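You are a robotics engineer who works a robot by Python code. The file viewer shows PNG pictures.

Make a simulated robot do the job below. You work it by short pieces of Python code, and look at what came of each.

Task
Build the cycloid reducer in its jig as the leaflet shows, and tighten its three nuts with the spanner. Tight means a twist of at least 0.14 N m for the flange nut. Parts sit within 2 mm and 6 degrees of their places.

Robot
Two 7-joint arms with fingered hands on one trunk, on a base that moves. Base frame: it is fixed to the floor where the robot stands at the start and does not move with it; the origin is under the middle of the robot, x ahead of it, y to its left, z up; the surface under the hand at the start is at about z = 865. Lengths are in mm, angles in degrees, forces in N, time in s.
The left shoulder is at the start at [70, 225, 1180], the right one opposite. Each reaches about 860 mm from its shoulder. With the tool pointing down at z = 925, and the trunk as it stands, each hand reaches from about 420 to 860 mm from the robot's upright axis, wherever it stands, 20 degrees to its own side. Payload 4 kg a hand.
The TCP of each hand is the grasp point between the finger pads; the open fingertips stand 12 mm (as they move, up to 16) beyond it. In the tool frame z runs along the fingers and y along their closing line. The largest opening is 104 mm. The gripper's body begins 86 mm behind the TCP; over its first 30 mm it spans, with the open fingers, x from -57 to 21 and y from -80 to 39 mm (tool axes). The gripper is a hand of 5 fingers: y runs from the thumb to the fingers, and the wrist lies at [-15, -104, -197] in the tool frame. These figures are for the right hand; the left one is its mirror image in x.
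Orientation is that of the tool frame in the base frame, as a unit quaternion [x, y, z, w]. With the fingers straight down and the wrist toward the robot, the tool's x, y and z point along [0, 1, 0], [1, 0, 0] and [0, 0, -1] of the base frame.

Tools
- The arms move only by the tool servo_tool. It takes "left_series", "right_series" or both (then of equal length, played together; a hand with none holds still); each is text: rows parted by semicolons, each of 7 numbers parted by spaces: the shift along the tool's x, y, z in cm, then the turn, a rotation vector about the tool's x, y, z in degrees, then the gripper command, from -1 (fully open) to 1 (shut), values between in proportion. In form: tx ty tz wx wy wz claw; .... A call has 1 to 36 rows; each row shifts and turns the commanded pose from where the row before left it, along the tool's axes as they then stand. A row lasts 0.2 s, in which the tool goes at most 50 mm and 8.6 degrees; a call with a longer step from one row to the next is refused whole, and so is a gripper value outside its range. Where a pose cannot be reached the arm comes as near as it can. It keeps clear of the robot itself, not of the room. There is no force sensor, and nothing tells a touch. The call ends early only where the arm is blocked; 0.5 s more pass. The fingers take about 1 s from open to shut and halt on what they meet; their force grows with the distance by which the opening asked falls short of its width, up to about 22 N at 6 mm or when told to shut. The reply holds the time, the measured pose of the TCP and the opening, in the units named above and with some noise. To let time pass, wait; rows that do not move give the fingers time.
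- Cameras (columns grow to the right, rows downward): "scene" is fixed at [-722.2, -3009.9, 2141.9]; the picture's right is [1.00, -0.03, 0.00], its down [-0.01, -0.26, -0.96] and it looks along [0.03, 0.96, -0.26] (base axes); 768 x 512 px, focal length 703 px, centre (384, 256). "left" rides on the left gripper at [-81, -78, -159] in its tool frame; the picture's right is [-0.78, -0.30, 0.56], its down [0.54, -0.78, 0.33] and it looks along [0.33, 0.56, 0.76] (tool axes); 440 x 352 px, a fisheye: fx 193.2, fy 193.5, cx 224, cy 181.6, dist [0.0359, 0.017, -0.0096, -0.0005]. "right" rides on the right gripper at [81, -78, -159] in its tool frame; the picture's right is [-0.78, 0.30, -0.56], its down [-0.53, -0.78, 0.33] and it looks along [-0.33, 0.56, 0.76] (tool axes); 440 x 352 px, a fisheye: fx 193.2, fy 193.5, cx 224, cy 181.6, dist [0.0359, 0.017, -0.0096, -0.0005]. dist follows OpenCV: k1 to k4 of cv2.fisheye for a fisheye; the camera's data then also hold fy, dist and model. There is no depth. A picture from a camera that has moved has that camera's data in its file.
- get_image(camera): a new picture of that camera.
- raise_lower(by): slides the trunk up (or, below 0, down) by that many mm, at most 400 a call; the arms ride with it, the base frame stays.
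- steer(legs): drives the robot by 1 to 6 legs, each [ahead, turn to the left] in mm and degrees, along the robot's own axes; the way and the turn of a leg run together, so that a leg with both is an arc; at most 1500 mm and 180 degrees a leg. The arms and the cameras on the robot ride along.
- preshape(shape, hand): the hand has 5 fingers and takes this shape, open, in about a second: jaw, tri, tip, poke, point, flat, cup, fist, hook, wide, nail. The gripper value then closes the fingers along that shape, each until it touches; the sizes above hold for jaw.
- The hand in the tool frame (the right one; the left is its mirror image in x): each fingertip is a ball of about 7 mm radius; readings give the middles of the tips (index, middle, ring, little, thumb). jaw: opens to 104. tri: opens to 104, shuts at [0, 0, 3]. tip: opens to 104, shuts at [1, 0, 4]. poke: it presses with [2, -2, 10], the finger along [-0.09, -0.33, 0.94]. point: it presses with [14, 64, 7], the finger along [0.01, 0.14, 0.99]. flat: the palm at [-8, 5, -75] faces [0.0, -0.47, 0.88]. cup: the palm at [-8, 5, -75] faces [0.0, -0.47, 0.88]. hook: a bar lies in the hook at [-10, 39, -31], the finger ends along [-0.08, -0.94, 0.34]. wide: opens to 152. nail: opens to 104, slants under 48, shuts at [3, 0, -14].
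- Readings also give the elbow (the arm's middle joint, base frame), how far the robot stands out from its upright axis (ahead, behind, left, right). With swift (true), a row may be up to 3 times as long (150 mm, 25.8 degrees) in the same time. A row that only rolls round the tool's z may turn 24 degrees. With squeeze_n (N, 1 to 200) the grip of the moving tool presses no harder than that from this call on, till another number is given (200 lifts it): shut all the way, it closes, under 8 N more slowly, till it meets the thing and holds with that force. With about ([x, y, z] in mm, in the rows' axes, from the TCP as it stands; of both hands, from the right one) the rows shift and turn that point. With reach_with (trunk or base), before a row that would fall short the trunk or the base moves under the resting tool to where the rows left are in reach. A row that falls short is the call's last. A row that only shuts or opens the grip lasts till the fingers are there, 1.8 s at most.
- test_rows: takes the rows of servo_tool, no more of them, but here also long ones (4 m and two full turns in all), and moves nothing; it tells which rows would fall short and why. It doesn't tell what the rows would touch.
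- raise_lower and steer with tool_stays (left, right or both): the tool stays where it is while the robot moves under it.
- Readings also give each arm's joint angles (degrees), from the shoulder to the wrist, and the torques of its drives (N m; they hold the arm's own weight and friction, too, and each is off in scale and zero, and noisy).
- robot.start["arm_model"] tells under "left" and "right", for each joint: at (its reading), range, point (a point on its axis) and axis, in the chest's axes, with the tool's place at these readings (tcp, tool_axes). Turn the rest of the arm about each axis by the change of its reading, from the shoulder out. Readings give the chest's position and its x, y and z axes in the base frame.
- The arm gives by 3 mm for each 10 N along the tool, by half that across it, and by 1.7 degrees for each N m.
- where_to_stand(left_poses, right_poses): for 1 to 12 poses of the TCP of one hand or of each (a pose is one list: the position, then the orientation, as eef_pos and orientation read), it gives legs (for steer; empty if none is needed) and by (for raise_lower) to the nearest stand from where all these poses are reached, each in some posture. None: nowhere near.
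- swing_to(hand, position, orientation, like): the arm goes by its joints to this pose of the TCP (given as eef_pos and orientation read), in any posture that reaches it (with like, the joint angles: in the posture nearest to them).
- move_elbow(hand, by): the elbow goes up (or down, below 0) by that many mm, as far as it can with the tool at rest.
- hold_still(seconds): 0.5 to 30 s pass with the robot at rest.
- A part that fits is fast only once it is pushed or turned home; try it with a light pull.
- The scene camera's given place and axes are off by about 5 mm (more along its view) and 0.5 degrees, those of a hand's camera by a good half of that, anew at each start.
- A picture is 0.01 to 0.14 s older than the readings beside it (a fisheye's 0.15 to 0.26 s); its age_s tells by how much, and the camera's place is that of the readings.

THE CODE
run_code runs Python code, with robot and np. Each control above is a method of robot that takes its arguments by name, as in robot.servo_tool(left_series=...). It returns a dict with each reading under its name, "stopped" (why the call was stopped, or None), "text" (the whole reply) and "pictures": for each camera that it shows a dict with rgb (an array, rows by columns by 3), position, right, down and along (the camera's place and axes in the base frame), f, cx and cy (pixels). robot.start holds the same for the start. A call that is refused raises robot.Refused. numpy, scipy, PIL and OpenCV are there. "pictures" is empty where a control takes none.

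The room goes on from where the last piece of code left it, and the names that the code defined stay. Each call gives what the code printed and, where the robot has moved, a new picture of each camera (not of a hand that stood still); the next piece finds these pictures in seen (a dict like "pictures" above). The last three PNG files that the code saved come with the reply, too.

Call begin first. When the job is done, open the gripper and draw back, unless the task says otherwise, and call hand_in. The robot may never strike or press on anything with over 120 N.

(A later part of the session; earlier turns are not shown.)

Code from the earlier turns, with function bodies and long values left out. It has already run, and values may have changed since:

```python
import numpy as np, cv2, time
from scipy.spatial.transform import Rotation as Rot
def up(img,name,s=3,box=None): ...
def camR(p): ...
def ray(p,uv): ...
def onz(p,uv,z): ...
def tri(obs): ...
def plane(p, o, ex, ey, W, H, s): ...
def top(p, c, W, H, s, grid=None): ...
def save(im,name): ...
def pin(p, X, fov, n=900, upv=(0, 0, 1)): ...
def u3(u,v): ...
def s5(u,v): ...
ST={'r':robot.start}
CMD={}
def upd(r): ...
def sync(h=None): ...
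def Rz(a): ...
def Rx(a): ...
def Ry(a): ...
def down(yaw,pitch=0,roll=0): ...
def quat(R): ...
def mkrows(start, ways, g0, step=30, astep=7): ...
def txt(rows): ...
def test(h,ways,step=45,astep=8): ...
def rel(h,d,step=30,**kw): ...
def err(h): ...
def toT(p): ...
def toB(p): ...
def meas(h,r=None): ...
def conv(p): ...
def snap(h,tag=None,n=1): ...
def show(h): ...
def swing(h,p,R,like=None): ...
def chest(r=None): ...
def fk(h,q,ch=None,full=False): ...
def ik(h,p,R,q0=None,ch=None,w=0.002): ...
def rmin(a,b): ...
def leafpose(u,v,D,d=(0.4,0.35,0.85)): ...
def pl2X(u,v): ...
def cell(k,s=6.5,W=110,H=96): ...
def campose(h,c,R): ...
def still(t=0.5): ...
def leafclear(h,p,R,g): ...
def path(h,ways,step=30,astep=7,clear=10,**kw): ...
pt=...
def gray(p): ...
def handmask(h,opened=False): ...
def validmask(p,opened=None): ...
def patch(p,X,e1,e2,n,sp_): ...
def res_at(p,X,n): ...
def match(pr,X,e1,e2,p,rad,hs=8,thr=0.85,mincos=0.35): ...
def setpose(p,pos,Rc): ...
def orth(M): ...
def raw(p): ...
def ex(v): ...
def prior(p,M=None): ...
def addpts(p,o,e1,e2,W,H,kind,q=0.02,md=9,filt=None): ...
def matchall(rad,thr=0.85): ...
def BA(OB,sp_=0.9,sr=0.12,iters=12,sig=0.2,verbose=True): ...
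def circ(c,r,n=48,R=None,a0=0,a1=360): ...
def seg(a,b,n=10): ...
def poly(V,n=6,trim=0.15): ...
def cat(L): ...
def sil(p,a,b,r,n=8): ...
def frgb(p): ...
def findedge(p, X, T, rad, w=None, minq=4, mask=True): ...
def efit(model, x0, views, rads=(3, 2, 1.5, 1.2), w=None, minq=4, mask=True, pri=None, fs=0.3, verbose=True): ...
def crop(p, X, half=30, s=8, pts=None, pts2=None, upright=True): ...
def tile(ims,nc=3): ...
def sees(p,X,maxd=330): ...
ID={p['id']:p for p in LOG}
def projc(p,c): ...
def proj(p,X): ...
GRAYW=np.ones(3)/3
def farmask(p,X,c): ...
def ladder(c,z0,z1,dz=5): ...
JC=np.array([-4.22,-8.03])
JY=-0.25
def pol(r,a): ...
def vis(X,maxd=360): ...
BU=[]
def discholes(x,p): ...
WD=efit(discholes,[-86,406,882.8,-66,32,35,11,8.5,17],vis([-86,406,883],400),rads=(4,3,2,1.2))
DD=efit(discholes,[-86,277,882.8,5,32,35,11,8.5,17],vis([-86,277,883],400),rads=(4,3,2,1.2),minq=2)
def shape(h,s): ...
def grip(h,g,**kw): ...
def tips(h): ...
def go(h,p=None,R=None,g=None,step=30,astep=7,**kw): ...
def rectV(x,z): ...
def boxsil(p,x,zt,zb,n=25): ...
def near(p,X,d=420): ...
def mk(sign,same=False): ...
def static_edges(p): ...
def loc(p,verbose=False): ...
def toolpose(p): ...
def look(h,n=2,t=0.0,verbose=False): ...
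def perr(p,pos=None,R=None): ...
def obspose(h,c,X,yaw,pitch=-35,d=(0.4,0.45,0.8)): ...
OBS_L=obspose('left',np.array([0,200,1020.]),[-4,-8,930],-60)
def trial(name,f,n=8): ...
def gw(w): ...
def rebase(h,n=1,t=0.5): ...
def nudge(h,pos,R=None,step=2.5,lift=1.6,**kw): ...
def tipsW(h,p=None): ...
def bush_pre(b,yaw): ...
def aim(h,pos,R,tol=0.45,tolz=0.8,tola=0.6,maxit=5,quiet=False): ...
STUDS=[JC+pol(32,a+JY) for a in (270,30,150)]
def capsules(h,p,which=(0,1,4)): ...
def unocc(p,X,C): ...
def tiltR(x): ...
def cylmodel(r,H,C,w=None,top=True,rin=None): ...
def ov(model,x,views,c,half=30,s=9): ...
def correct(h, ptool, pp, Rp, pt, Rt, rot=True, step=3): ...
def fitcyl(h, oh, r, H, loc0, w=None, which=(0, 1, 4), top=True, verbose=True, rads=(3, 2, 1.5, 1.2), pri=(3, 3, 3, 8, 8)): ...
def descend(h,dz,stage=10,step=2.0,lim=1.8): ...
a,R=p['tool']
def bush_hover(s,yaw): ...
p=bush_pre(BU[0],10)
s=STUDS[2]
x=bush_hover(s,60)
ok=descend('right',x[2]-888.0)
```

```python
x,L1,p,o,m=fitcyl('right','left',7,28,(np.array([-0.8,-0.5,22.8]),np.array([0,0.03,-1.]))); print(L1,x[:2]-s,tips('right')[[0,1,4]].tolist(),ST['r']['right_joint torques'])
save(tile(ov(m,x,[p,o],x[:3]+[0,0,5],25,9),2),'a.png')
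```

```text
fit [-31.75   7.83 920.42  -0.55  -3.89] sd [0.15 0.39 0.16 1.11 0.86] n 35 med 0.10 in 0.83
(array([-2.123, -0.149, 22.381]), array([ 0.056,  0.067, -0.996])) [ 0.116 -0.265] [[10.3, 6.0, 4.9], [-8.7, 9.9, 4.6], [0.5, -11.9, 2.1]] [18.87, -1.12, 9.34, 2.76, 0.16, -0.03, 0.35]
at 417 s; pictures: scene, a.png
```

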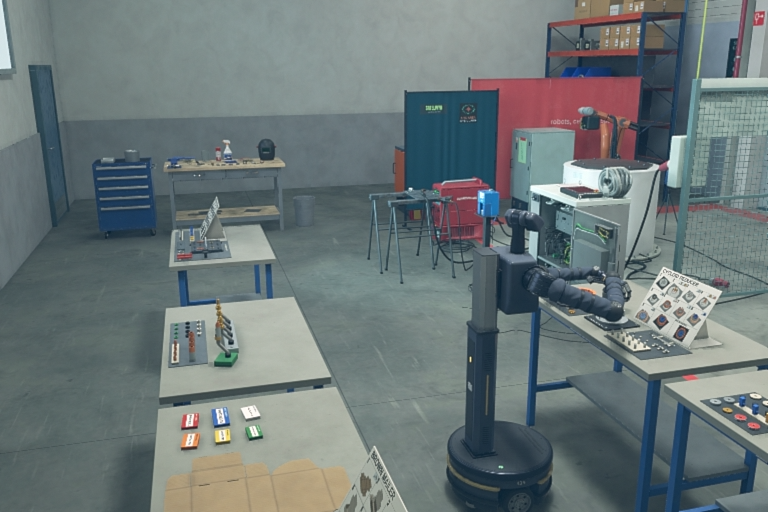

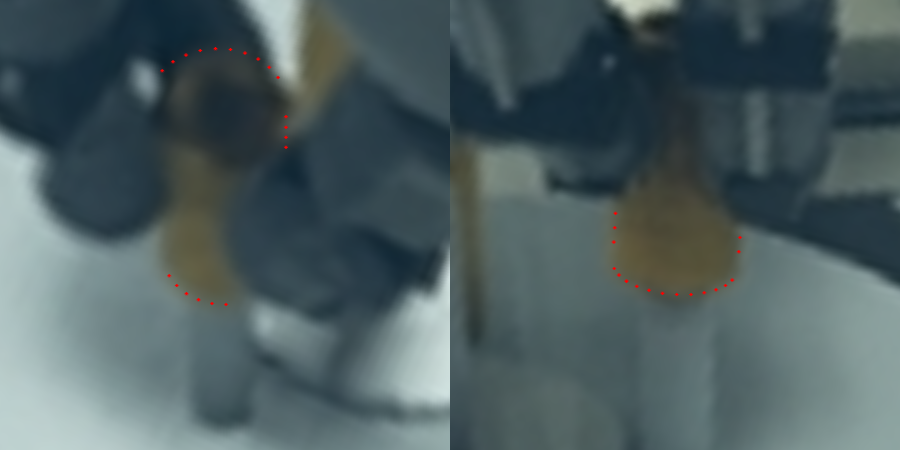

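```python
rel('right',[1.5,-0.3,0.3])
ok=descend('right',x[2]-888.0,stage=8,lim=2.2)
print(ST['r']['right_joint torques'])
assert ok
grip('right',gw(24)); still(); rel('right',[0,0,60],step=8)
path('left',[(OBS_L[0]+[-20,40,60],None),([-30,260,1000],down(0))])
p,R=campose('right',[-110,0,1060],down(0,-18,-18)); print(p); go('right',p,R,g=1.0); pt=look('right',n=6,t=0.5)
go('right',[-60,-250,1020],down(20))
CV=[]
for c,y in (((-125,190,1085),0),((-170,140,1095),-10),((-110,110,1095),-40),((60,190,1085),0),((20,130,1095),0),((20,220,1095),-50)):
    p,R=campose('left',c,down(y)); go('left',p,R); CV.append(look('left',n=3,t=0.5))
save(top(pt,[-92,-8,872.6],200,30,7),'a.png')
save(tile([top(CV[0],[-129,168,875.3],60,60,8,10),top(CV[3],[67,179,875.3],60,60,8,10),crop(pt,[*JC,905],60,4)],3),'b.png')
```

```text
down z 936.5 [ 0.2 -0.2  0. ] [-0.1  0.2  0. ] 3.0
  down z 929.0 [ 0.1  0.7 -1.1] [-0.1  0.3  0. ] 3.6
  down z 922.9 [-0.   0.7 -0.7] [-0.1  0.2  0. ] 3.4
  down z 915.8 [ 0.3  1.1 -1.2] [-0.1  0.3  0.1] 3.4
  down z 909.4 [ 0.2  1.3 -1.2] [-0.1  0.2  0.1] 3.4
[21.28, -0.48, 10.6, 0.97, -0.96, 0.27, 0.21]
[   3.177 -126.169  964.092]
at 449 s; pictures: scene, right, left, a.png, b.png
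```

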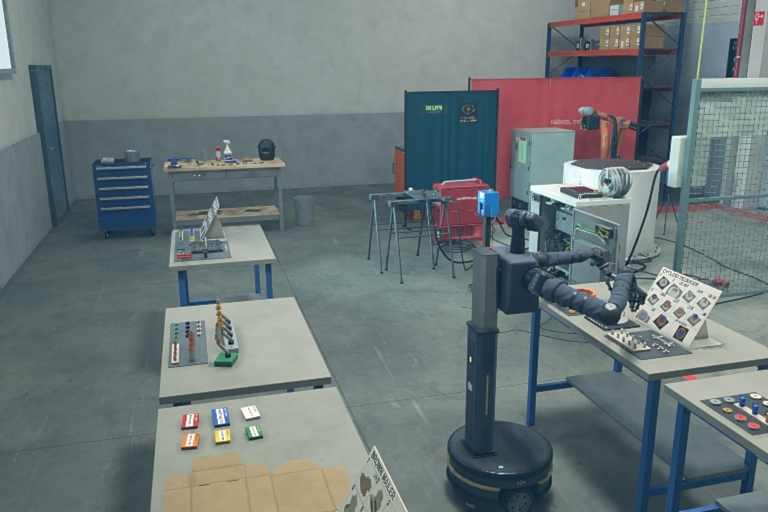

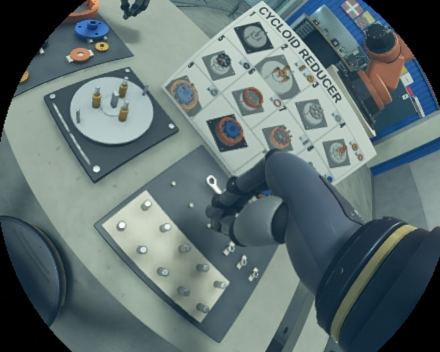

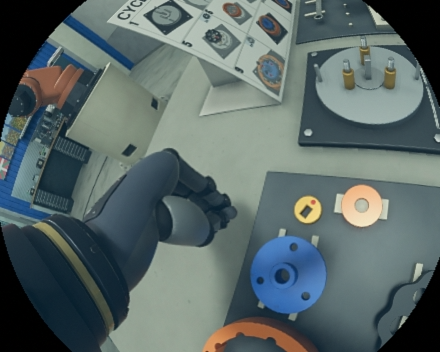

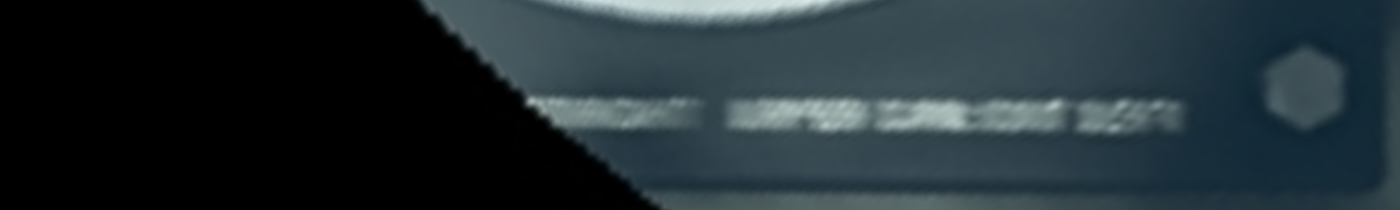

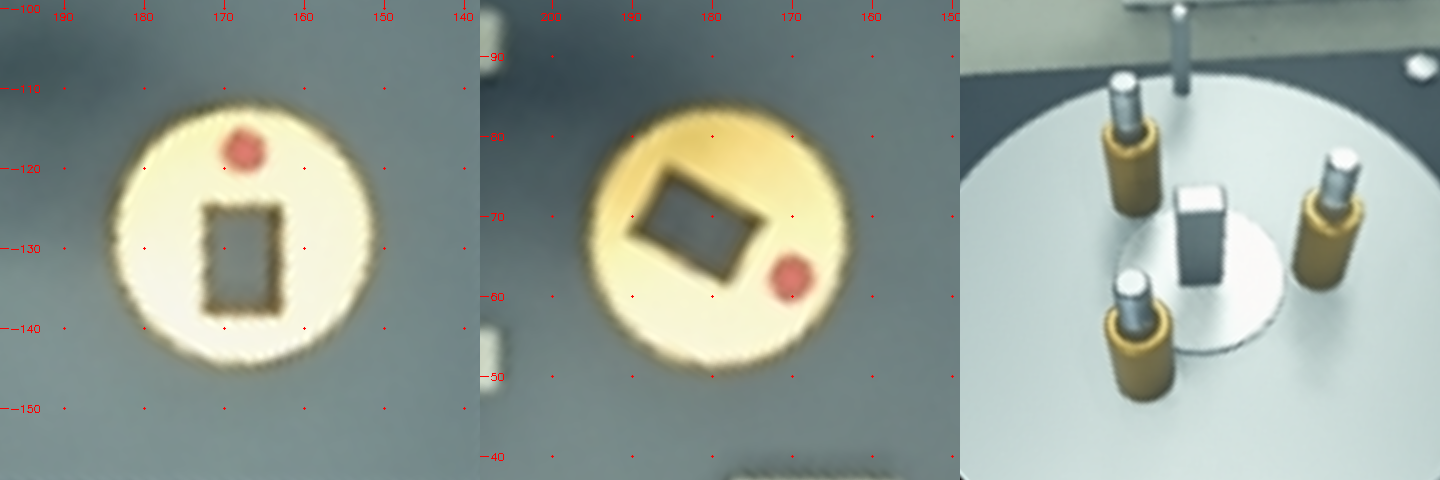

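```python
lib14=r'''
def poseR(x): return tiltR(x[3:5])@Rz(x[5])
def Rpose(c,R):
    t=np.degrees(Rot.from_matrix(rmin(np.array([0,0,1.]),R[:,2])).as_rotvec()); Q=tiltR(t).T@R; return np.r_[c,t[:2],np.degrees(np.arctan2(Q[1,0],Q[0,0]))]
def cylparts(p,t,R,r,H,n=36,bottom=True,nearTop=False):
    # outline of a short cylinder; t: top centre
    b=t-R[:,2]*H; v=p['position']-t; v=v-(v@R[:,2])*R[:,2]; v/=np.linalg.norm(v)
    X3,T3=circ(t,r,n,R); X2,T2=circ(b,r,n,R)
    return [(X3,T3),(X2,T2)],[((X3-t)@v<0.1*r)|nearTop,((X2-b)@v>0.15*r)&bottom]
def cammodel(C,bottom=True):
    def m(x,p):
        R=poseR(x); t=np.array(x[:3]); L,U=cylparts(p,t,R,16,10,40,bottom)
        L.append(poly(np.array([[4,-5,0],[4,5,0],[-10,5,0],[-10,-5,0]])@R.T+t,5,0.2)); U.append(np.ones(20,bool))
        L.append(circ(t+R@[10.5,0,0],2.7,12,R)); U.append(np.ones(12,bool))
        X,T=cat(L); return X,T,None,np.concatenate(U)&unocc(p,X,C)
    return m
def fitpart(h,oh,mk,L0,which=(0,1,4),rads=(3,2,1.5,1.2),pri=(3,3,3,6,6,8),verbose=True,minq=3,extraC=()):
    p=rebase(h,n=2); vs=[p]+([look(oh)] if oh else []); a,R=p['tool']; m=mk(capsules(h,p,which)+list(extraC))
    x=efit(m,Rpose(a+R@L0[0],R@L0[1]),vs,rads=rads,mask=False,pri=pri,minq=minq,verbose=verbose)
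    return x,(R.T@(x[:3]-a),R.T@poseR(x)),vs,m
'''
exec(lib14); open('lib2.py','a').write(lib14)
m=cammodel([],False)
CAMB=efit(m,[-128.3,167.3,875.3,0,0,0],CV[:3],pri=[3,3,3,.01,.01,8]); CAMA=efit(m,[67.2,179.3,875.3,0,0,-118],CV[3:],pri=[3,3,3,.01,.01,8])
def shaftm(x,p): return (*poly(rectV([x[0],x[1],x[3],x[4],x[5]],x[2]),5,0.2),None)
SH_=efit(shaftm,[*JC,921.5,0,4,6],[ID[i] for i in (28,29,30,31,33,43,44,45,47)],rads=(2,1.5,1.2))
for h,pos,yaw in (('left',[67,179,877],-28),('left',[-4,-11,900],0),('left',[-128,167,877],-30),('left',[-4,-5,914],60),('left',[-128,167,877],-90),('left',[-128,167,877],-150),('right',[-128,167,877],-30),('right',[-4,-5,914],60)):
    print(h,pos,yaw,ik(h,np.array(pos,float),down(yaw)))
for yaw,c in ((60,[-20,-215,1020]),(75,[-10,-215,1020]),(75,[-30,-215,1010])):
    p,R=obspose('right',np.array(c,float),[-4,-8,925],yaw); print(p,leafclear('right',p,R,1),ik('right',p,R))
```

```text
fit [-128.49  167.72  874.89   -0.     -0.     -0.22] sd [0.04 0.04 0.18 0.01 0.01 0.46] n 160 med 0.11 in 0.97
fit [  67.1   179.41  875.48    0.      0.   -118.51] sd [0.06 0.05 0.21 0.01 0.01 0.49] n 160 med 0.13 in 0.99
fit [ -4.56  -8.06 921.13  -2.12   3.31   4.94] sd [0.07 0.05 0.18 1.52 0.05 0.05] n 175 med 0.23 in 0.86
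left [67, 179, 877] -28 (array([ 61.6,  39.1, -63.4,  81.1,  61. , -57.3,  10.6]), 0.0)
left [-4, -11, 900] 0 (array([ 79.1,  17.7, -90.7,  92.4,  43. , -78.6,  80.7]), 0.0)
left [-128, 167, 877] -30 (array([ 48.4,  59.9, -63.7, 126.1,  46.7, -61.7,  36.6]), 0.0)
left [-4, -5, 914] 60 (array([  95.5,   -3. , -112. ,   68.9,   75.8,  -96.2,  132.4]), 0.0)
left [-128, 167, 877] -90 (array([ 55.2,  55.1, -63.7, 104.8,  98.2, -66. , -50. ]), 0.0)
left [-128, 167, 877] -150 (array([  79.4,   39.7,  -92.6,   84.5,  118.5,  -90. , -106.8]), 0.0)
right [-128, 167, 877] -30 (array([  81.7,  -20.4, -101.7,   73.1,   54.5, -100.6,  124. ]), 0.01)
right [-4, -5, 914] 60 (array([ 69.2,  23.4, -71.2,  84. ,  73. , -60.8,  -5.3]), 0.0)
[ 127.974 -123.495  932.499] -5.994309462617017 (array([ 52.2,  18.6, -25. ,  54.1,  91.9, -59.2, -65.9]), 0.0)
[ 136.22 -111.48  943.65] -4.928812711303542 (array([ 55.6,  15.9, -24.1,  47.9,  94.4, -62.5, -75.4]), 0.0)
[ 126.823 -121.093  942.813] 4.910173044683062 (array([ 48.6,  18.3, -21.2,  58.5,  92.7, -57.2, -71.1]), 0.0)
at 449 s; pictures: none, as the robot has not moved
```

```python
def obspose2(h,c,X,yaw,phi,pitch=-35,d=(0.4,0.45,0.8)):
    c=np.array(c,float); p,R=obspose(h,c,X,yaw,pitch,d); l=np.asarray(X,float)-c; l/=np.linalg.norm(l); return campose(h,c,ex(l*np.radians(phi))@R)
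for c in ([-10,-225,1020],[-40,-220,1010]):
  for phi in (0,-20,-40,-60,20):
    p,R=obspose2('right',c,[-4,-8,925],60,phi); print(c,phi,np.round(p),round(leafclear('right',p,R,1)),ik('right',p,R),np.round(p+R@[-15,-104,-197]))
```

```text
[-10, -225, 1020] 0 [ 133. -126.  932.] -12 (array([ 55.1,  16.9, -23.7,  46.9,  93.9, -63.1, -70.6]), 0.0) [  55. -308. 1035.]
[-10, -225, 1020] -20 [ 138. -106.  978.] 21 (array([ 55.8,  14.9, -19.9,  48.8,  97.6, -65.7, -88.9]), 0.0) [  58. -298. 1058.]
[-10, -225, 1020] -40 [ 126.  -86. 1022.] 72 (array([  55.1,   14. ,  -17.4,   53.9,  101.4,  -69.4, -105. ]), 0.0) [  52. -289. 1079.]
[-10, -225, 1020] -60 [  99.  -69. 1061.] 116 (array([ 75.4,  33.5, -77.4,  61.1, -12.2,  53.1,  36.2]), 0.0) [  38. -280. 1097.]
[-10, -225, 1020] 20 [ 110. -144.  890.] -22 (array([ 53.1,  20.2, -29. ,  48.8,  91. , -62.1, -49.7]), 0.0) [  45. -316. 1015.]
[-40, -220, 1010] 0 [ 118. -136.  933.] 5 (array([ 45.5,  20.7, -21.3,  63.1,  90.6, -54.7, -62.9]), 0.0) [  14. -310. 1026.]
[-40, -220, 1010] -20 [ 123. -118.  979.] 38 (array([ 46.3,  18.1, -17.2,  64.8,  94.3, -57.4, -82.5]), 0.0) [  16. -302. 1048.]
[-40, -220, 1010] -40 [ 112.  -99. 1024.] 87 (array([ 72.5,  38.8, -79.4,  69. ,  -8.8,  36.1,  47.7]), 0.0) [  10. -292. 1070.]
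[-40, -220, 1010] -60 [  84.  -79. 1062.] 129 (array([ 72.1,  40.6, -76.8,  74.8,  -8.1,  40.1,  30.2]), 0.0) [  -3. -283. 1088.]
[-40, -220, 1010] 20 [  96. -150.  889.] -7 (array([ 43.9,  24.5, -26.5,  64.1,  87.4, -53.6, -41.2]), 0.0) [   4. -317. 1005.]
at 449 s; pictures: none, as the robot has not moved
```

```python
OBS_R=obspose2('right',[-25,-232,1015],[-4,-8,925],60,-22); print(OBS_R[0],leafclear('right',*OBS_R,1))
rebase('right'); path('right',[(OBS_R[0]+[-60,-20,40],OBS_R[1]),(OBS_R[0],None)],step=20); o=look('right',t=0.5,verbose=True)
go('left',[67,179,960],down(-28)); shape('left','tip'); grip('left',gw(44))
R=down(-28.3); t=np.array([CAMA[0],CAMA[1],877.0])-R@[0,-0.5,0]
go('left',t+[0,0,22],R,step=15); aim('left',t+[0,0,22],R,tol=1,tolz=1.5)
go('left',t+[0,0,3],step=4); rebase('left'); p=aim('left',t,R,tol=0.5,tolz=0.5); print(tipsW('left',p)[[0,4]],p['locinfo'])
save(tile([crop(p,CAMA[:3],40,8,tipsW('left',p)[[0,4]],circ(CAMA[:3],16,24)[0]),crop(o,[*JC,915],60,5)],2),'a.png')
```

```text
[ 130.23  -118.353  984.769] 34.74968966930836
loc 226 pts 34 edges 148 med 0.17 in 0.87 d [ 1.53  0.54  0.54  0.12  0.04 -0.  ] sd [0.21 0.17 0.19]
aim left 1 [-0.19 -0.14 -0.21] [ 0.11 -0.33 -0.09]
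aim left 5 [ 1.55 -0.29  0.92] [ 0.05 -0.    0.17]
[[ 89.448 167.551 874.513]
 [ 44.537 192.354 874.633]] pts 17 edges 144 med 0.12 in 0.94 d [-0.26  0.72  0.39  0.01 -0.02 -0.  ] sd [0.19 0.17 0.24]
at 469 s; pictures: scene, right, left, a.png
```

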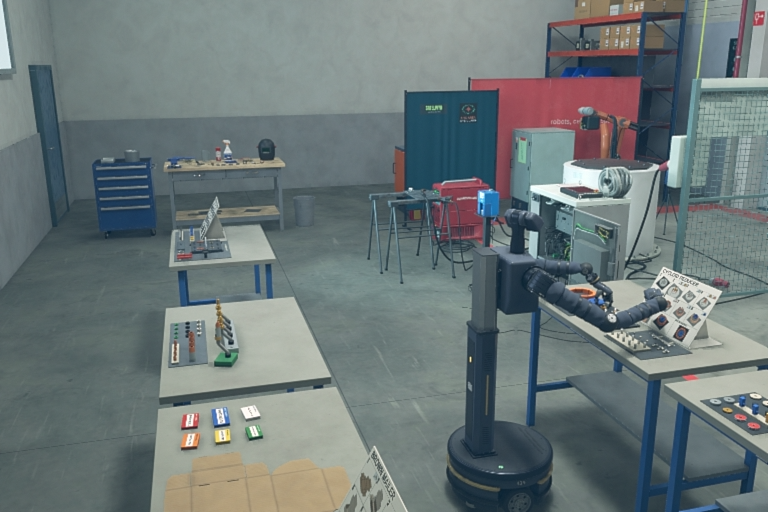

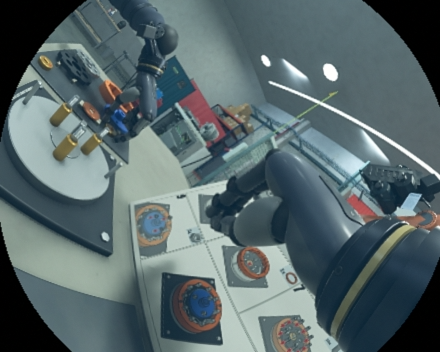

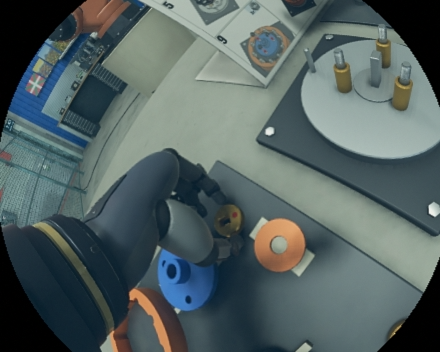

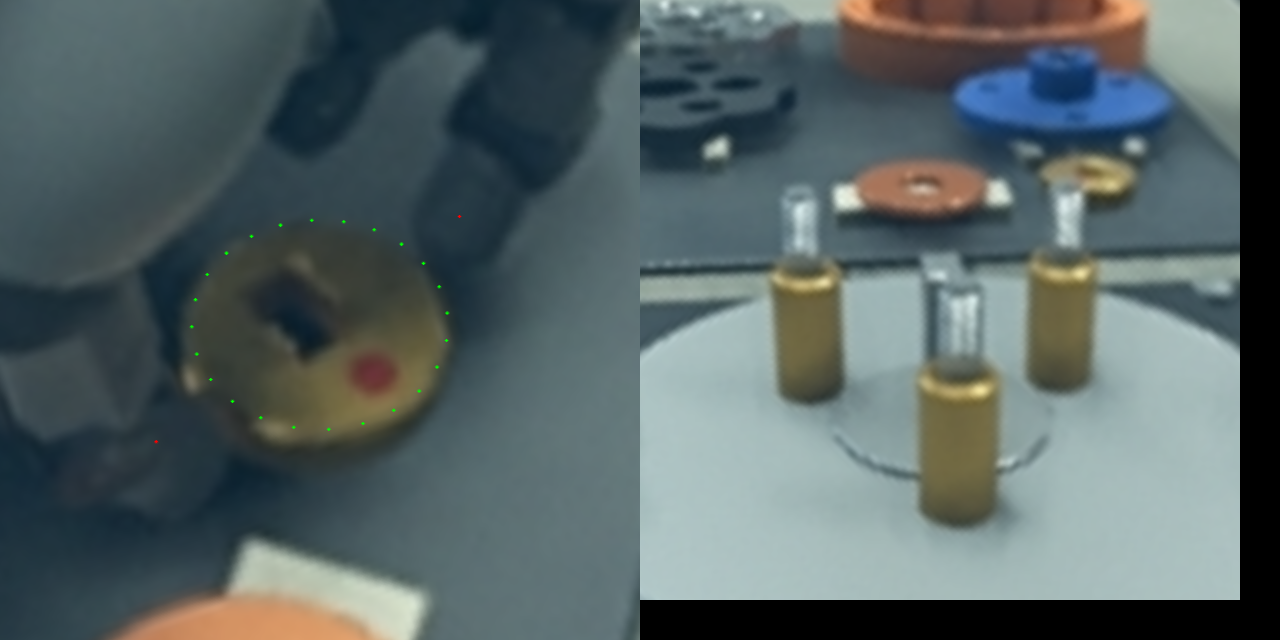

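```python
print(ST['r']['left_joint torques'])
rel('left',[0,0,12],step=4); p=look('left',t=0.5); print(perr(p),ST['r']['left_joint torques']); rebase('left')
path('left',[([67,179,985],None),([0,-40,985],down(0))]); rebase('left')
ims=[]
for s_,w_ in (('tip',34),('nail',34),('tri',34)):
    shape('left',s_); grip('left',gw(w_)); p=look('left',t=0.5); o=look('right',n=3); a,R=p['tool']
    g=[a+R@[0,y,z] for y in (-40,-20,0,20,40) for z in (-40,-20,0,10)]
    ims.append(crop(o,a+[0,0,20],55,4.2,tipsW('left',p),g)); print(tips('left').tolist())
save(tile(ims,3),'a.png'); print(o['position'],a)
```

```text
[14.04, 4.73, 1.81, 2.14, 0.03, 0.14, -0.17]
(array([-0.057,  0.685, -5.005]), array([ 0.136,  0.459, -0.008])) [18.35, 4.1, 4.07, 2.64, 0.04, 0.92, -0.1]
[[-0.6, 23.3, 4.8], [9.2, -4.5, -47.0], [25.2, -6.9, -56.1], [36.5, -8.6, -61.6], [-0.4, -25.0, 2.8]]
[[-1.7, 24.4, -14.5], [9.2, -4.5, -47.0], [24.9, -7.0, -54.6], [36.5, -8.6, -61.6], [-1.7, -24.7, -15.4]]
[[-8.4, 23.7, 4.3], [8.2, 23.6, 4.2], [24.9, -7.0, -54.6], [36.5, -8.6, -61.6], [0.6, -25.3, 3.2]]
[ -26.995 -233.915 1020.076] [ -1.971 -39.213 984.235]
at 486 s; pictures: scene, left, a.png
```

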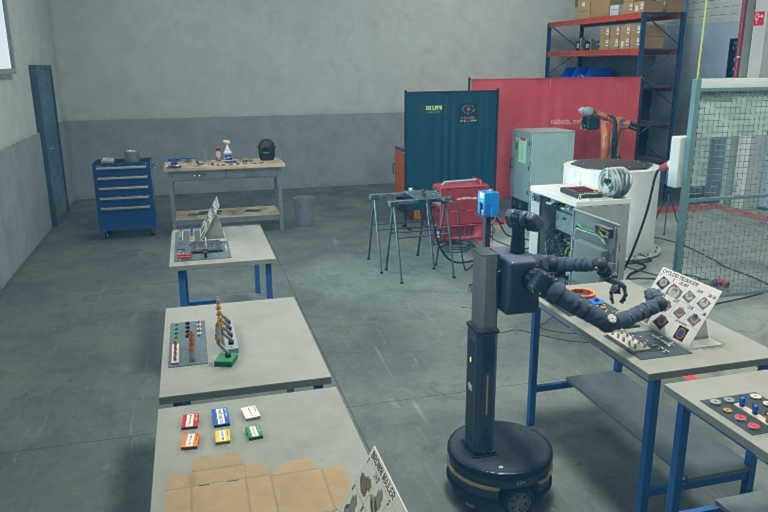

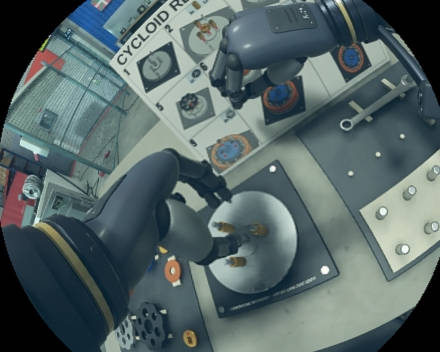

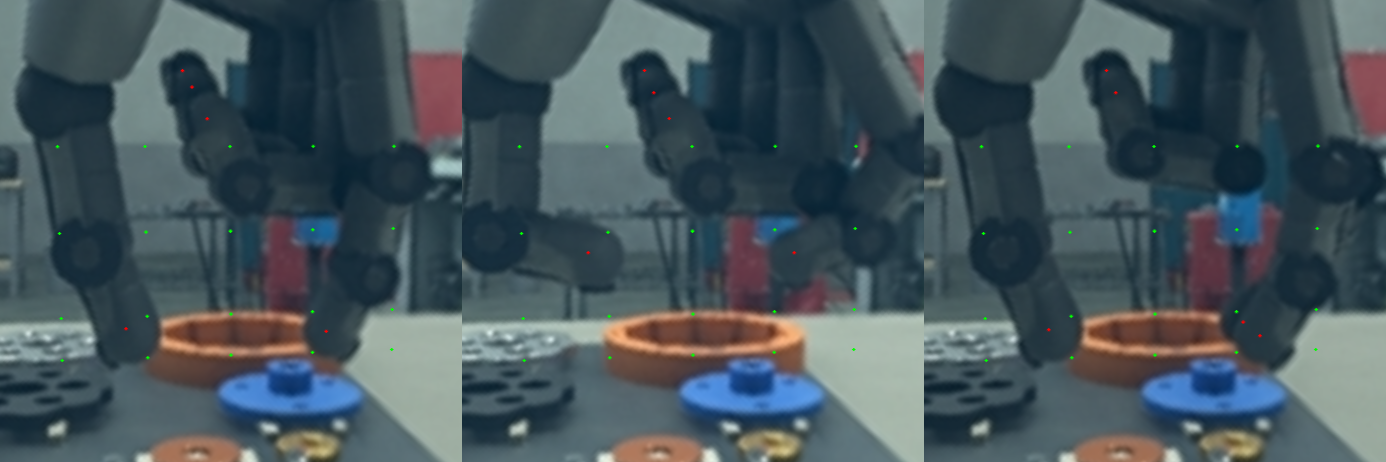

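```python
shape('left','tip'); grip('left',gw(42))
def tip_pick(h,c,yaw,ztcp,sq=6,off=(0,-0.5,0),hi=985,lift=20):
    R=down(yaw); t=np.array([c[0],c[1],ztcp])-R@np.array(off,float)
    path(h,[([*CMD[h][0][:2],max(hi,CMD[h][0][2])],None),([t[0],t[1],hi],R),(t+[0,0,25],R)])
    aim(h,t+[0,0,25],R,tol=1,tolz=1.5)
    go(h,t+[0,0,3.0],step=4); aim(h,t+[0,0,3.0],R,tol=0.45,tolz=0.8)
    go(h,t,step=1.5); p0=look(h,t=0.5); print('at',*perr(p0,t,R))
    grip(h,1,squeeze_n=sq); still(); print(ST['r'][h+'_opening'],tips(h)[[0,1,4]].tolist())
    rel(h,[0,0,lift],step=5); p=look(h,t=0.5); print(ST['r'][h+'_opening'],tips(h)[[0,1,4]].tolist())
    return p0,p
p0,p=tip_pick('left',CAMA,-28.3,877.2)
a,R=p0['tool']; L0=(R.T@(CAMA[:3]-a),R.T@poseR(CAMA))
x,L1,vs,m=fitpart('left',None,cammodel,L0,which=(0,4),pri=(2,2,1,6,6,8)); print(L0[0],L1[0])
save(tile(ov(m,x,vs+[look('right')],x[:3],35,8),2),'a.png')
```

```text
aim left 1 [-0.61 -0.39 -0.5 ] [-0.09  0.29 -0.03]
aim left 5 [-0.61 -1.27  0.71] [-0.07  0.33 -0.02]
at [1.743 0.764 0.922] [-0.145  0.204 -0.025]
27.6 [[0.0, 19.7, 4.7], [10.2, -2.7, -54.1], [0.1, -23.6, 2.8]]
27.1 [[0.0, 19.7, 4.7], [8.9, -2.5, -59.2], [0.1, -23.6, 2.8]]
fit [  66.39  179.65  894.71    2.9     3.03 -115.8 ] sd [0.44 0.16 0.69 1.04 1.12 0.94] n 61 med 0.21 in 0.82
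[-1.489 -1.666  2.65 ] [-1.341 -1.831  2.636]
at 507 s; pictures: scene, left, a.png
```

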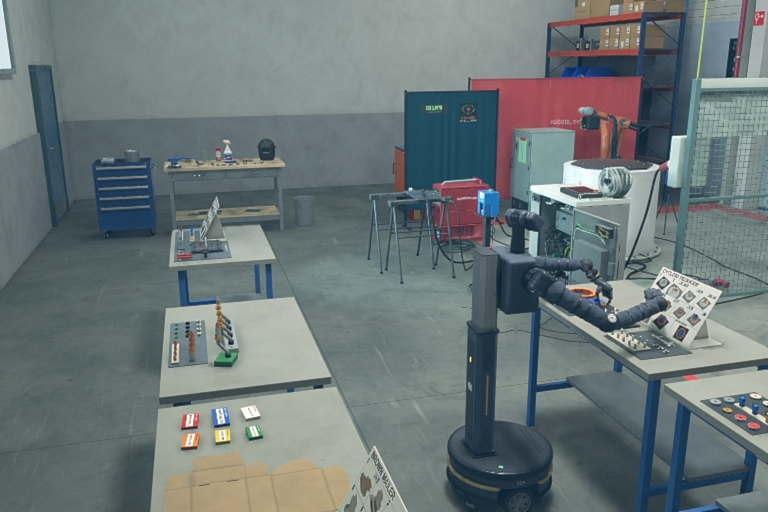

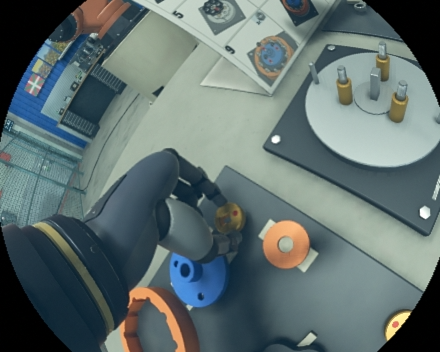

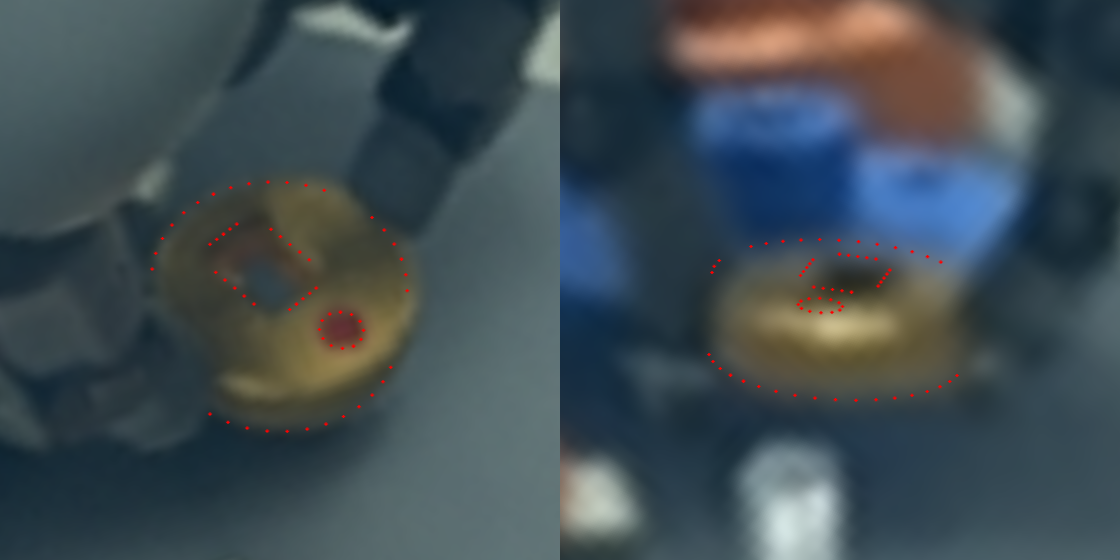

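```python
def partgo(h,L,pt,Rt):
    R=Rt@L[1].T; return np.asarray(pt,float)-R@L[0],R
CAM1=np.r_[JC+pol(3,-90+JY)]; RC1=Rz(-90+JY)
t,R=partgo('left',(L1[0],down(0).T@RC1),[*CAM1,950],RC1)
path('left',[([*CMD['left'][0][:2],985],None),([t[0],t[1],985],R),(t,R)],step=20)
x,L1,vs,m=fitpart('left','right',cammodel,L1,which=(0,4)); print(L1[0],tips('left')[[0,4]].tolist())
save(tile(ov(m,x,vs,x[:3]-[0,0,10],35,8),2),'a.png')
```

```text
fit [ -4.86 -11.65 950.34   0.77  -1.67 -89.93] sd [0.09 0.11 0.09 0.34 0.64 0.84] n 125 med 0.21 in 0.78
[-1.489 -1.302  3.082] [[0.0, 19.7, 4.7], [0.1, -23.6, 2.8]]
at 511 s; pictures: scene, left, a.png
```

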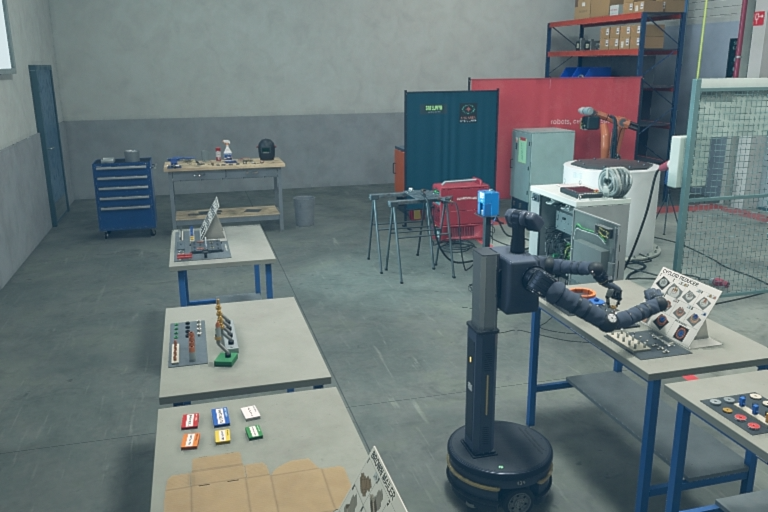

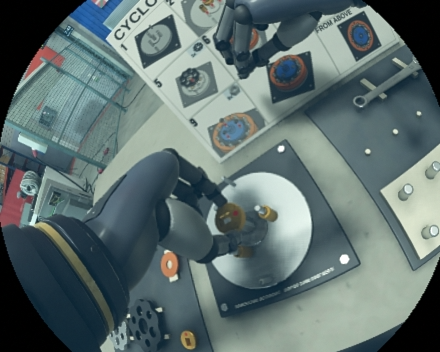

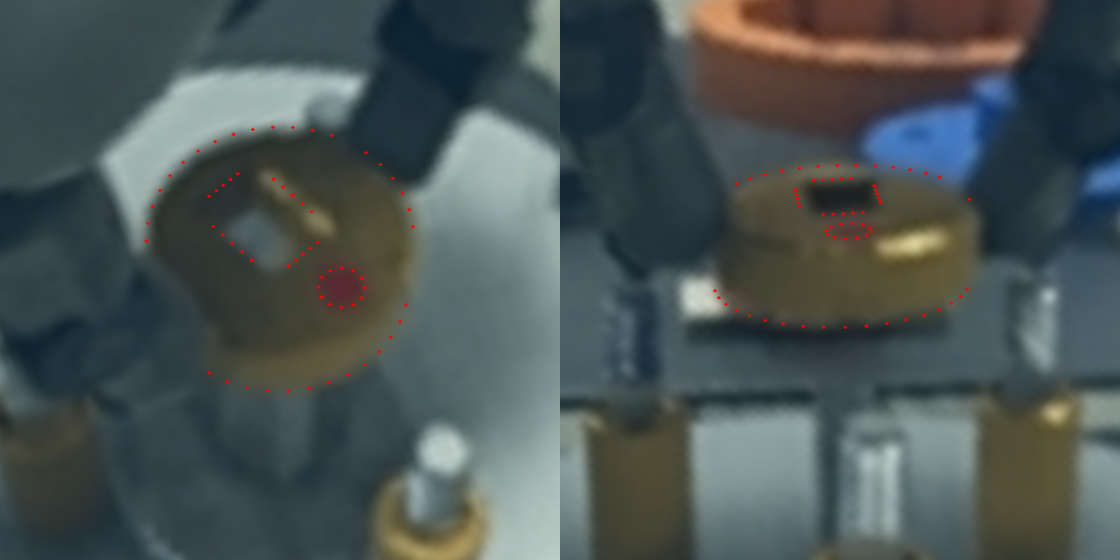

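```python
lib15=r'''
def poserr(x,pt,Rt): return x[:3]-np.asarray(pt,float),np.degrees(Rot.from_matrix(poseR(x)@Rt.T).as_rotvec())
def align(h,oh,mk,x,L,vs,pt,Rt,which=(0,1,4),tol=0.5,tolt=2.0,toly=1.5,maxit=6,yaw=True,**kw):
    for i in range(maxit):
        e,a=poserr(x,pt,Rt); rot=np.hypot(a[0],a[1])>tolt or (yaw and abs(a[2])>toly)
        if i>0 and np.hypot(e[0],e[1])<tol and abs(e[2])<1.3 and not rot: return x,L,vs,m,True
        Rp=poseR(x) if yaw else tiltR(x[3:5])
        correct(h,vs[0]['tool'],x[:3],Rp,pt,Rt if yaw else np.eye(3),rot=rot)
        x,L,vs,m=fitpart(h,oh,mk,L,which=which,verbose=False,**kw); e,a=poserr(x,pt,Rt); print('  align',np.round(e,2),np.round(a,1),'L',np.round(L[0],1),'in %.2f'%np.mean(abs(efit.r)<0.5))
    return x,L,vs,m,np.hypot(e[0],e[1])<tol*1.3
'''
exec(lib15); open('lib2.py','a').write(lib15)
x,L1,vs,m,ok=align('left','right',cammodel,x,L1,vs,[*CAM1,934.5],RC1,which=(0,4)); assert ok
go('left',CMD['left'][0]+[*(CAM1-x[:2]),927-x[2]],step=1.5)
x,L2,vs,m=fitpart('left','right',cammodel,L1,which=(0,4)); print(L2[0],poserr(x,[*CAM1,927],RC1),tips('left')[[0,4]].tolist())
save(tile(ov(m,x,vs,x[:3]-[0,0,10],35,8),2),'a.png')
```

```text
align [1.55 0.98 0.14] [-0.2  0.2 -2.6] L [-1.3 -0.7  3. ] in 0.76
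  align [0.54 0.37 0.59] [0.1 1.4 0.6] L [-1.3 -0.7  3.1] in 0.83
  align [-0.25 -0.92 -0.69] [-0.9  0.2  0.4] L [-1.3 -0.9  2.9] in 0.75
  align [ 0.55  0.24 -0.29] [-0.7 -0.4 -0.2] L [-1.2 -0.6  3.1] in 0.81
  align [-0.09  0.14 -0.1 ] [0.4 1.  1.1] L [-1.4 -0.7  3. ] in 0.80
fit [ -4.19 -11.41 926.41   0.89   1.17 -90.98] sd [0.1  0.1  0.11 0.38 0.75 0.79] n 122 med 0.20 in 0.81
[-1.415  0.045  2.669] (array([ 0.038, -0.378, -0.593]), array([ 0.887,  1.177, -0.726])) [[0.3, 20.5, 4.1], [-0.4, -21.2, 2.0]]
at 521 s; pictures: scene, left, a.png
```

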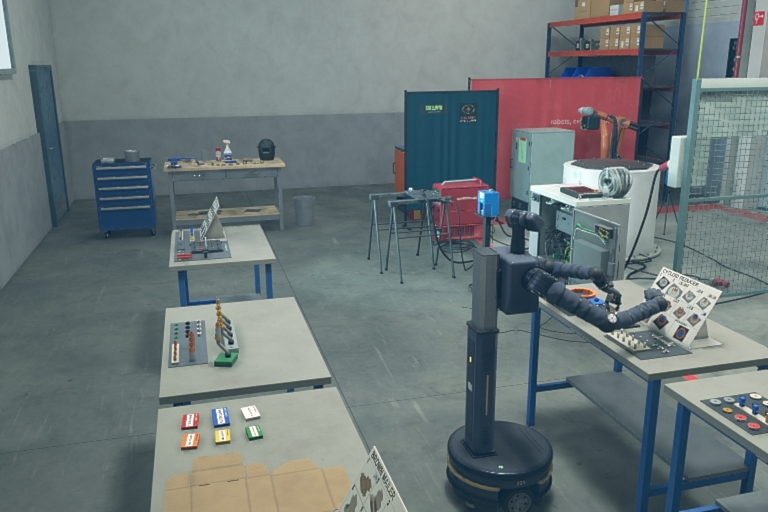

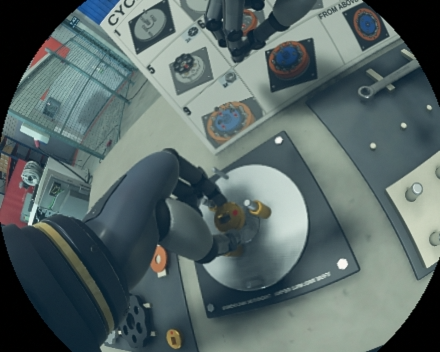

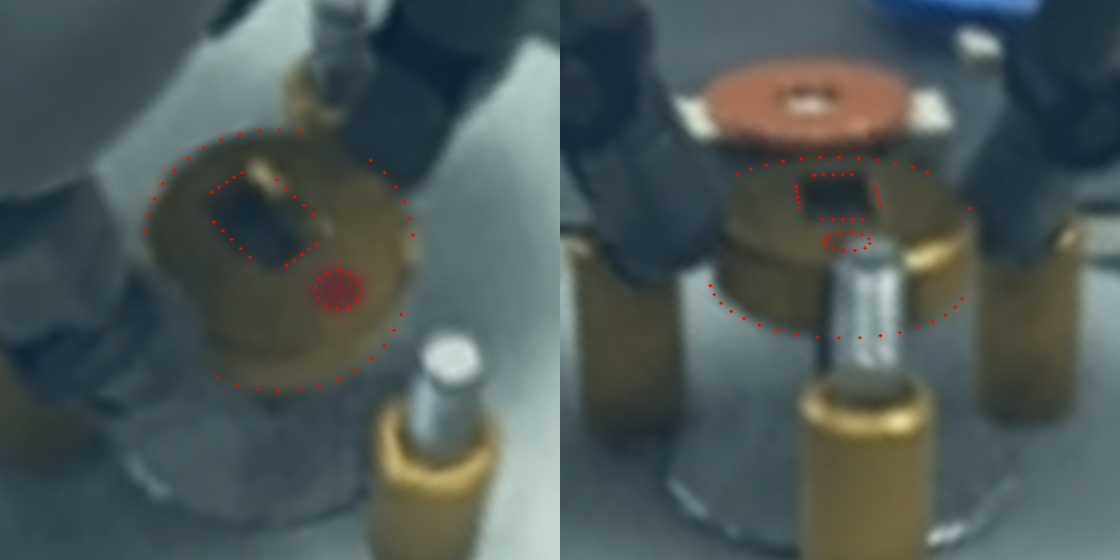

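```python
ok=descend('left',x[2]-909.5,stage=6,step=1.5,lim=2.2)
x,L2,vs,m=fitpart('left','right',cammodel,L2,which=(0,4)); print(L2[0],poserr(x,[*CAM1,909.5],RC1),tips('left').tolist())
ims=ov(m,x,vs,x[:3]+[0,0,5],45,6)
assert ok
grip('left',gw(40)); still(); rel('left',[0,0,45],step=6)
go('left',[20,60,975],down(-20)); p=look('left',t=0.5,n=3); o=look('right')
m=cammodel([],False); x=efit(m,[*CAM1,898.5,0,0,-90],[p,o],pri=[2,2,3,3,3,8])
save(tile(ims+ov(m,x,[p,o],x[:3],45,6),2),'a.png')
```

```text
down z 924.3 [0.7 0.  0.9] [0. 0. 0.] 26.7
  down z 919.0 [0.9 0.  1.2] [0. 0. 0.] 26.7
  down z 913.7 [0.9 0.1 1.5] [0. 0. 0.] 26.7
fit [ -4.05 -11.78 911.48  -3.15  -0.74 -93.38] sd [0.11 0.13 0.14 0.43 0.8  0.82] n 109 med 0.25 in 0.69
[-1.84  -0.702  2.25 ] (array([ 0.185, -0.752,  1.983]), array([-3.126, -0.829, -3.129])) [[-0.8, 20.4, 3.7], [8.9, -2.5, -59.2], [25.8, -3.9, -66.0], [37.3, -4.9, -71.3], [-0.4, -21.2, 2.0]]
fit [ -4.44 -11.09 898.68  -2.43  -1.46 -91.74] sd [0.09 0.09 0.13 0.67 0.74 0.79] n 99 med 0.16 in 0.84
at 532 s; pictures: scene, left, a.png
```

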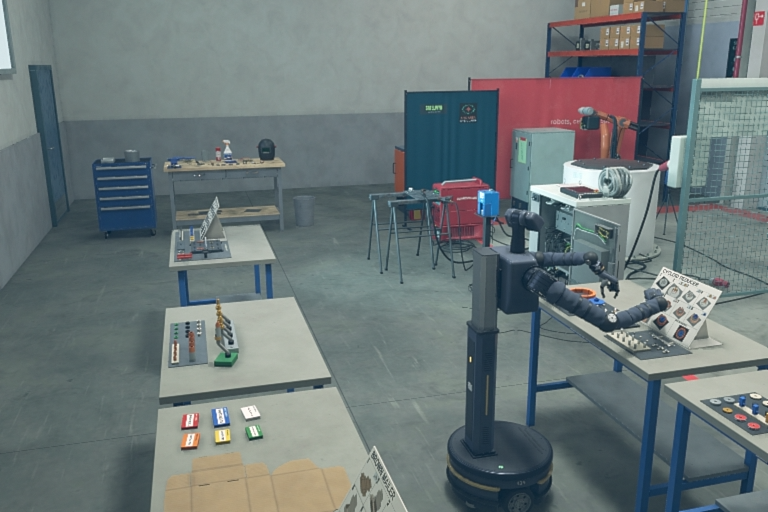

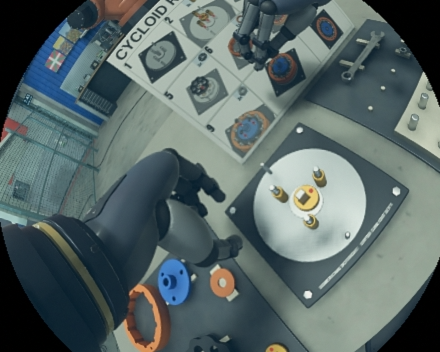

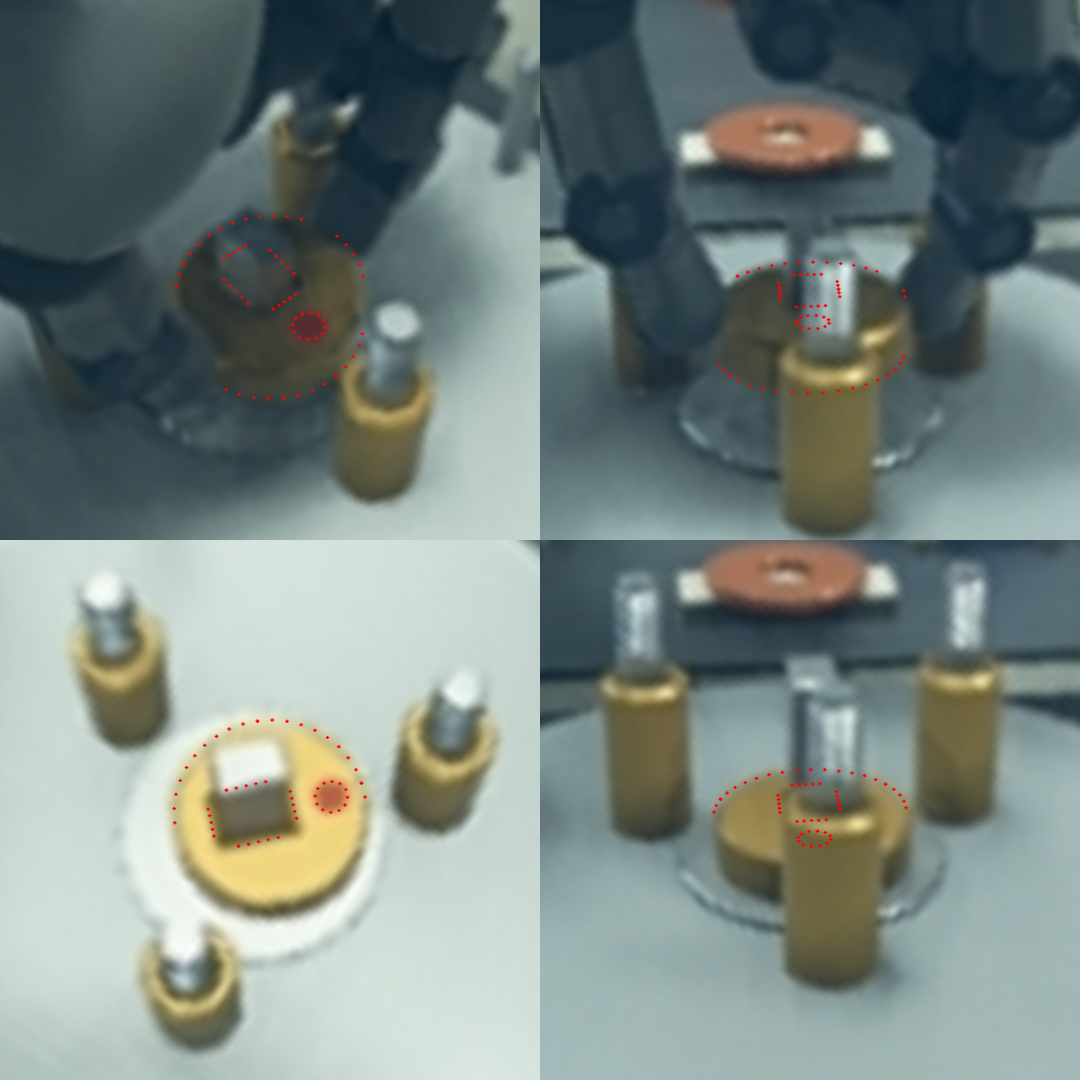

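```python
def prof(th,co): return co[0]+sum(c*np.cos(9*(k+1)*th) for k,c in enumerate(co[1:]))
def outline(t,R,co,ph,n=108):
    th=2*np.pi*(np.arange(n)+.5)/n; f=lambda th:np.stack([prof(th-ph,co)*np.cos(th),prof(th-ph,co)*np.sin(th),0*th],1)
    P_=f(th); T=f(th+1e-4)-P_; T/=np.linalg.norm(T,axis=1,keepdims=True); return P_@R.T+t,T@R.T
def facing(p,X,T,n): return np.sum(np.cross(T,n)*(p['position']-X),1)>0
def m(x,p):
    X,T=outline(np.r_[x[:2],WD[2]],Rz(x[2]),x[3:],np.radians(20)); return X,T,GRAYW,~facing(p,X,T,[0,0,1.])
WP=efit(m,[WD[0],WD[1],WD[3],54.5,2.8,0,0],vis([-90,406,883],400),rads=(3,2,1.2))
def m(x,p):
    X,T=outline(np.r_[x[:2],883.2],Rz(x[2]),x[3:],0); return X,T,None,~facing(p,X,T,[0,0,1.])
DP=efit(m,[DD[0],DD[1],DD[3],*WP[3:]],vis([-90,277,883],400),rads=(3,2,1.2),minq=2)
go('left',[-60,330,985],down(-40)); shape('left','wide')
for g in (-1,-0.8,-0.6,-0.5,-0.4,-0.3):
    grip('left',g); still(); print(g,ST['r']['left_opening'],tips('left').tolist())
```

```text
fit [-92.14 407.75 -65.36  53.69   2.96  -0.33   0.  ] sd [0.04 0.04 0.09 0.03 0.04 0.04 0.04] n 280 med 0.12 in 0.99
fit [-92.96 277.55   4.65  54.07   2.93  -0.37   0.  ] sd [0.04 0.04 0.09 0.03 0.04 0.04 0.04] n 339 med 0.16 in 0.92
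-1 151.8 [[-6.3, 83.1, -13.8], [10.8, 83.7, -12.9], [28.0, 83.7, -17.6], [46.1, 77.5, -38.1], [-0.3, -83.1, -15.4]]
-0.8 137.7 [[-5.8, 74.5, -8.8], [10.8, 76.2, -6.7], [27.8, 75.7, -10.4], [43.9, 71.9, -30.8], [-0.2, -76.9, -7.7]]
-0.6 123.5 [[-6.8, 67.6, -2.8], [11.2, 67.7, -1.1], [26.8, 67.1, -4.6], [42.9, 64.8, -24.8], [0.3, -68.2, -3.7]]
-0.5 116.7 [[-6.1, 62.8, -1.6], [10.3, 64.6, 1.2], [26.9, 65.1, -3.1], [43.7, 62.0, -22.0], [0.3, -63.7, -1.2]]
-0.4 96.8 [[-5.1, 54.7, 3.0], [10.9, 60.7, 2.6], [26.7, 60.9, -1.2], [43.2, 58.9, -20.3], [-0.3, -59.3, 1.4]]
-0.3 97.3 [[-6.1, 54.7, 4.0], [11.1, 56.0, 4.4], [26.4, 57.2, -0.2], [42.4, 55.2, -17.8], [-0.1, -56.9, 2.9]]
at 544 s; pictures: scene, left
```

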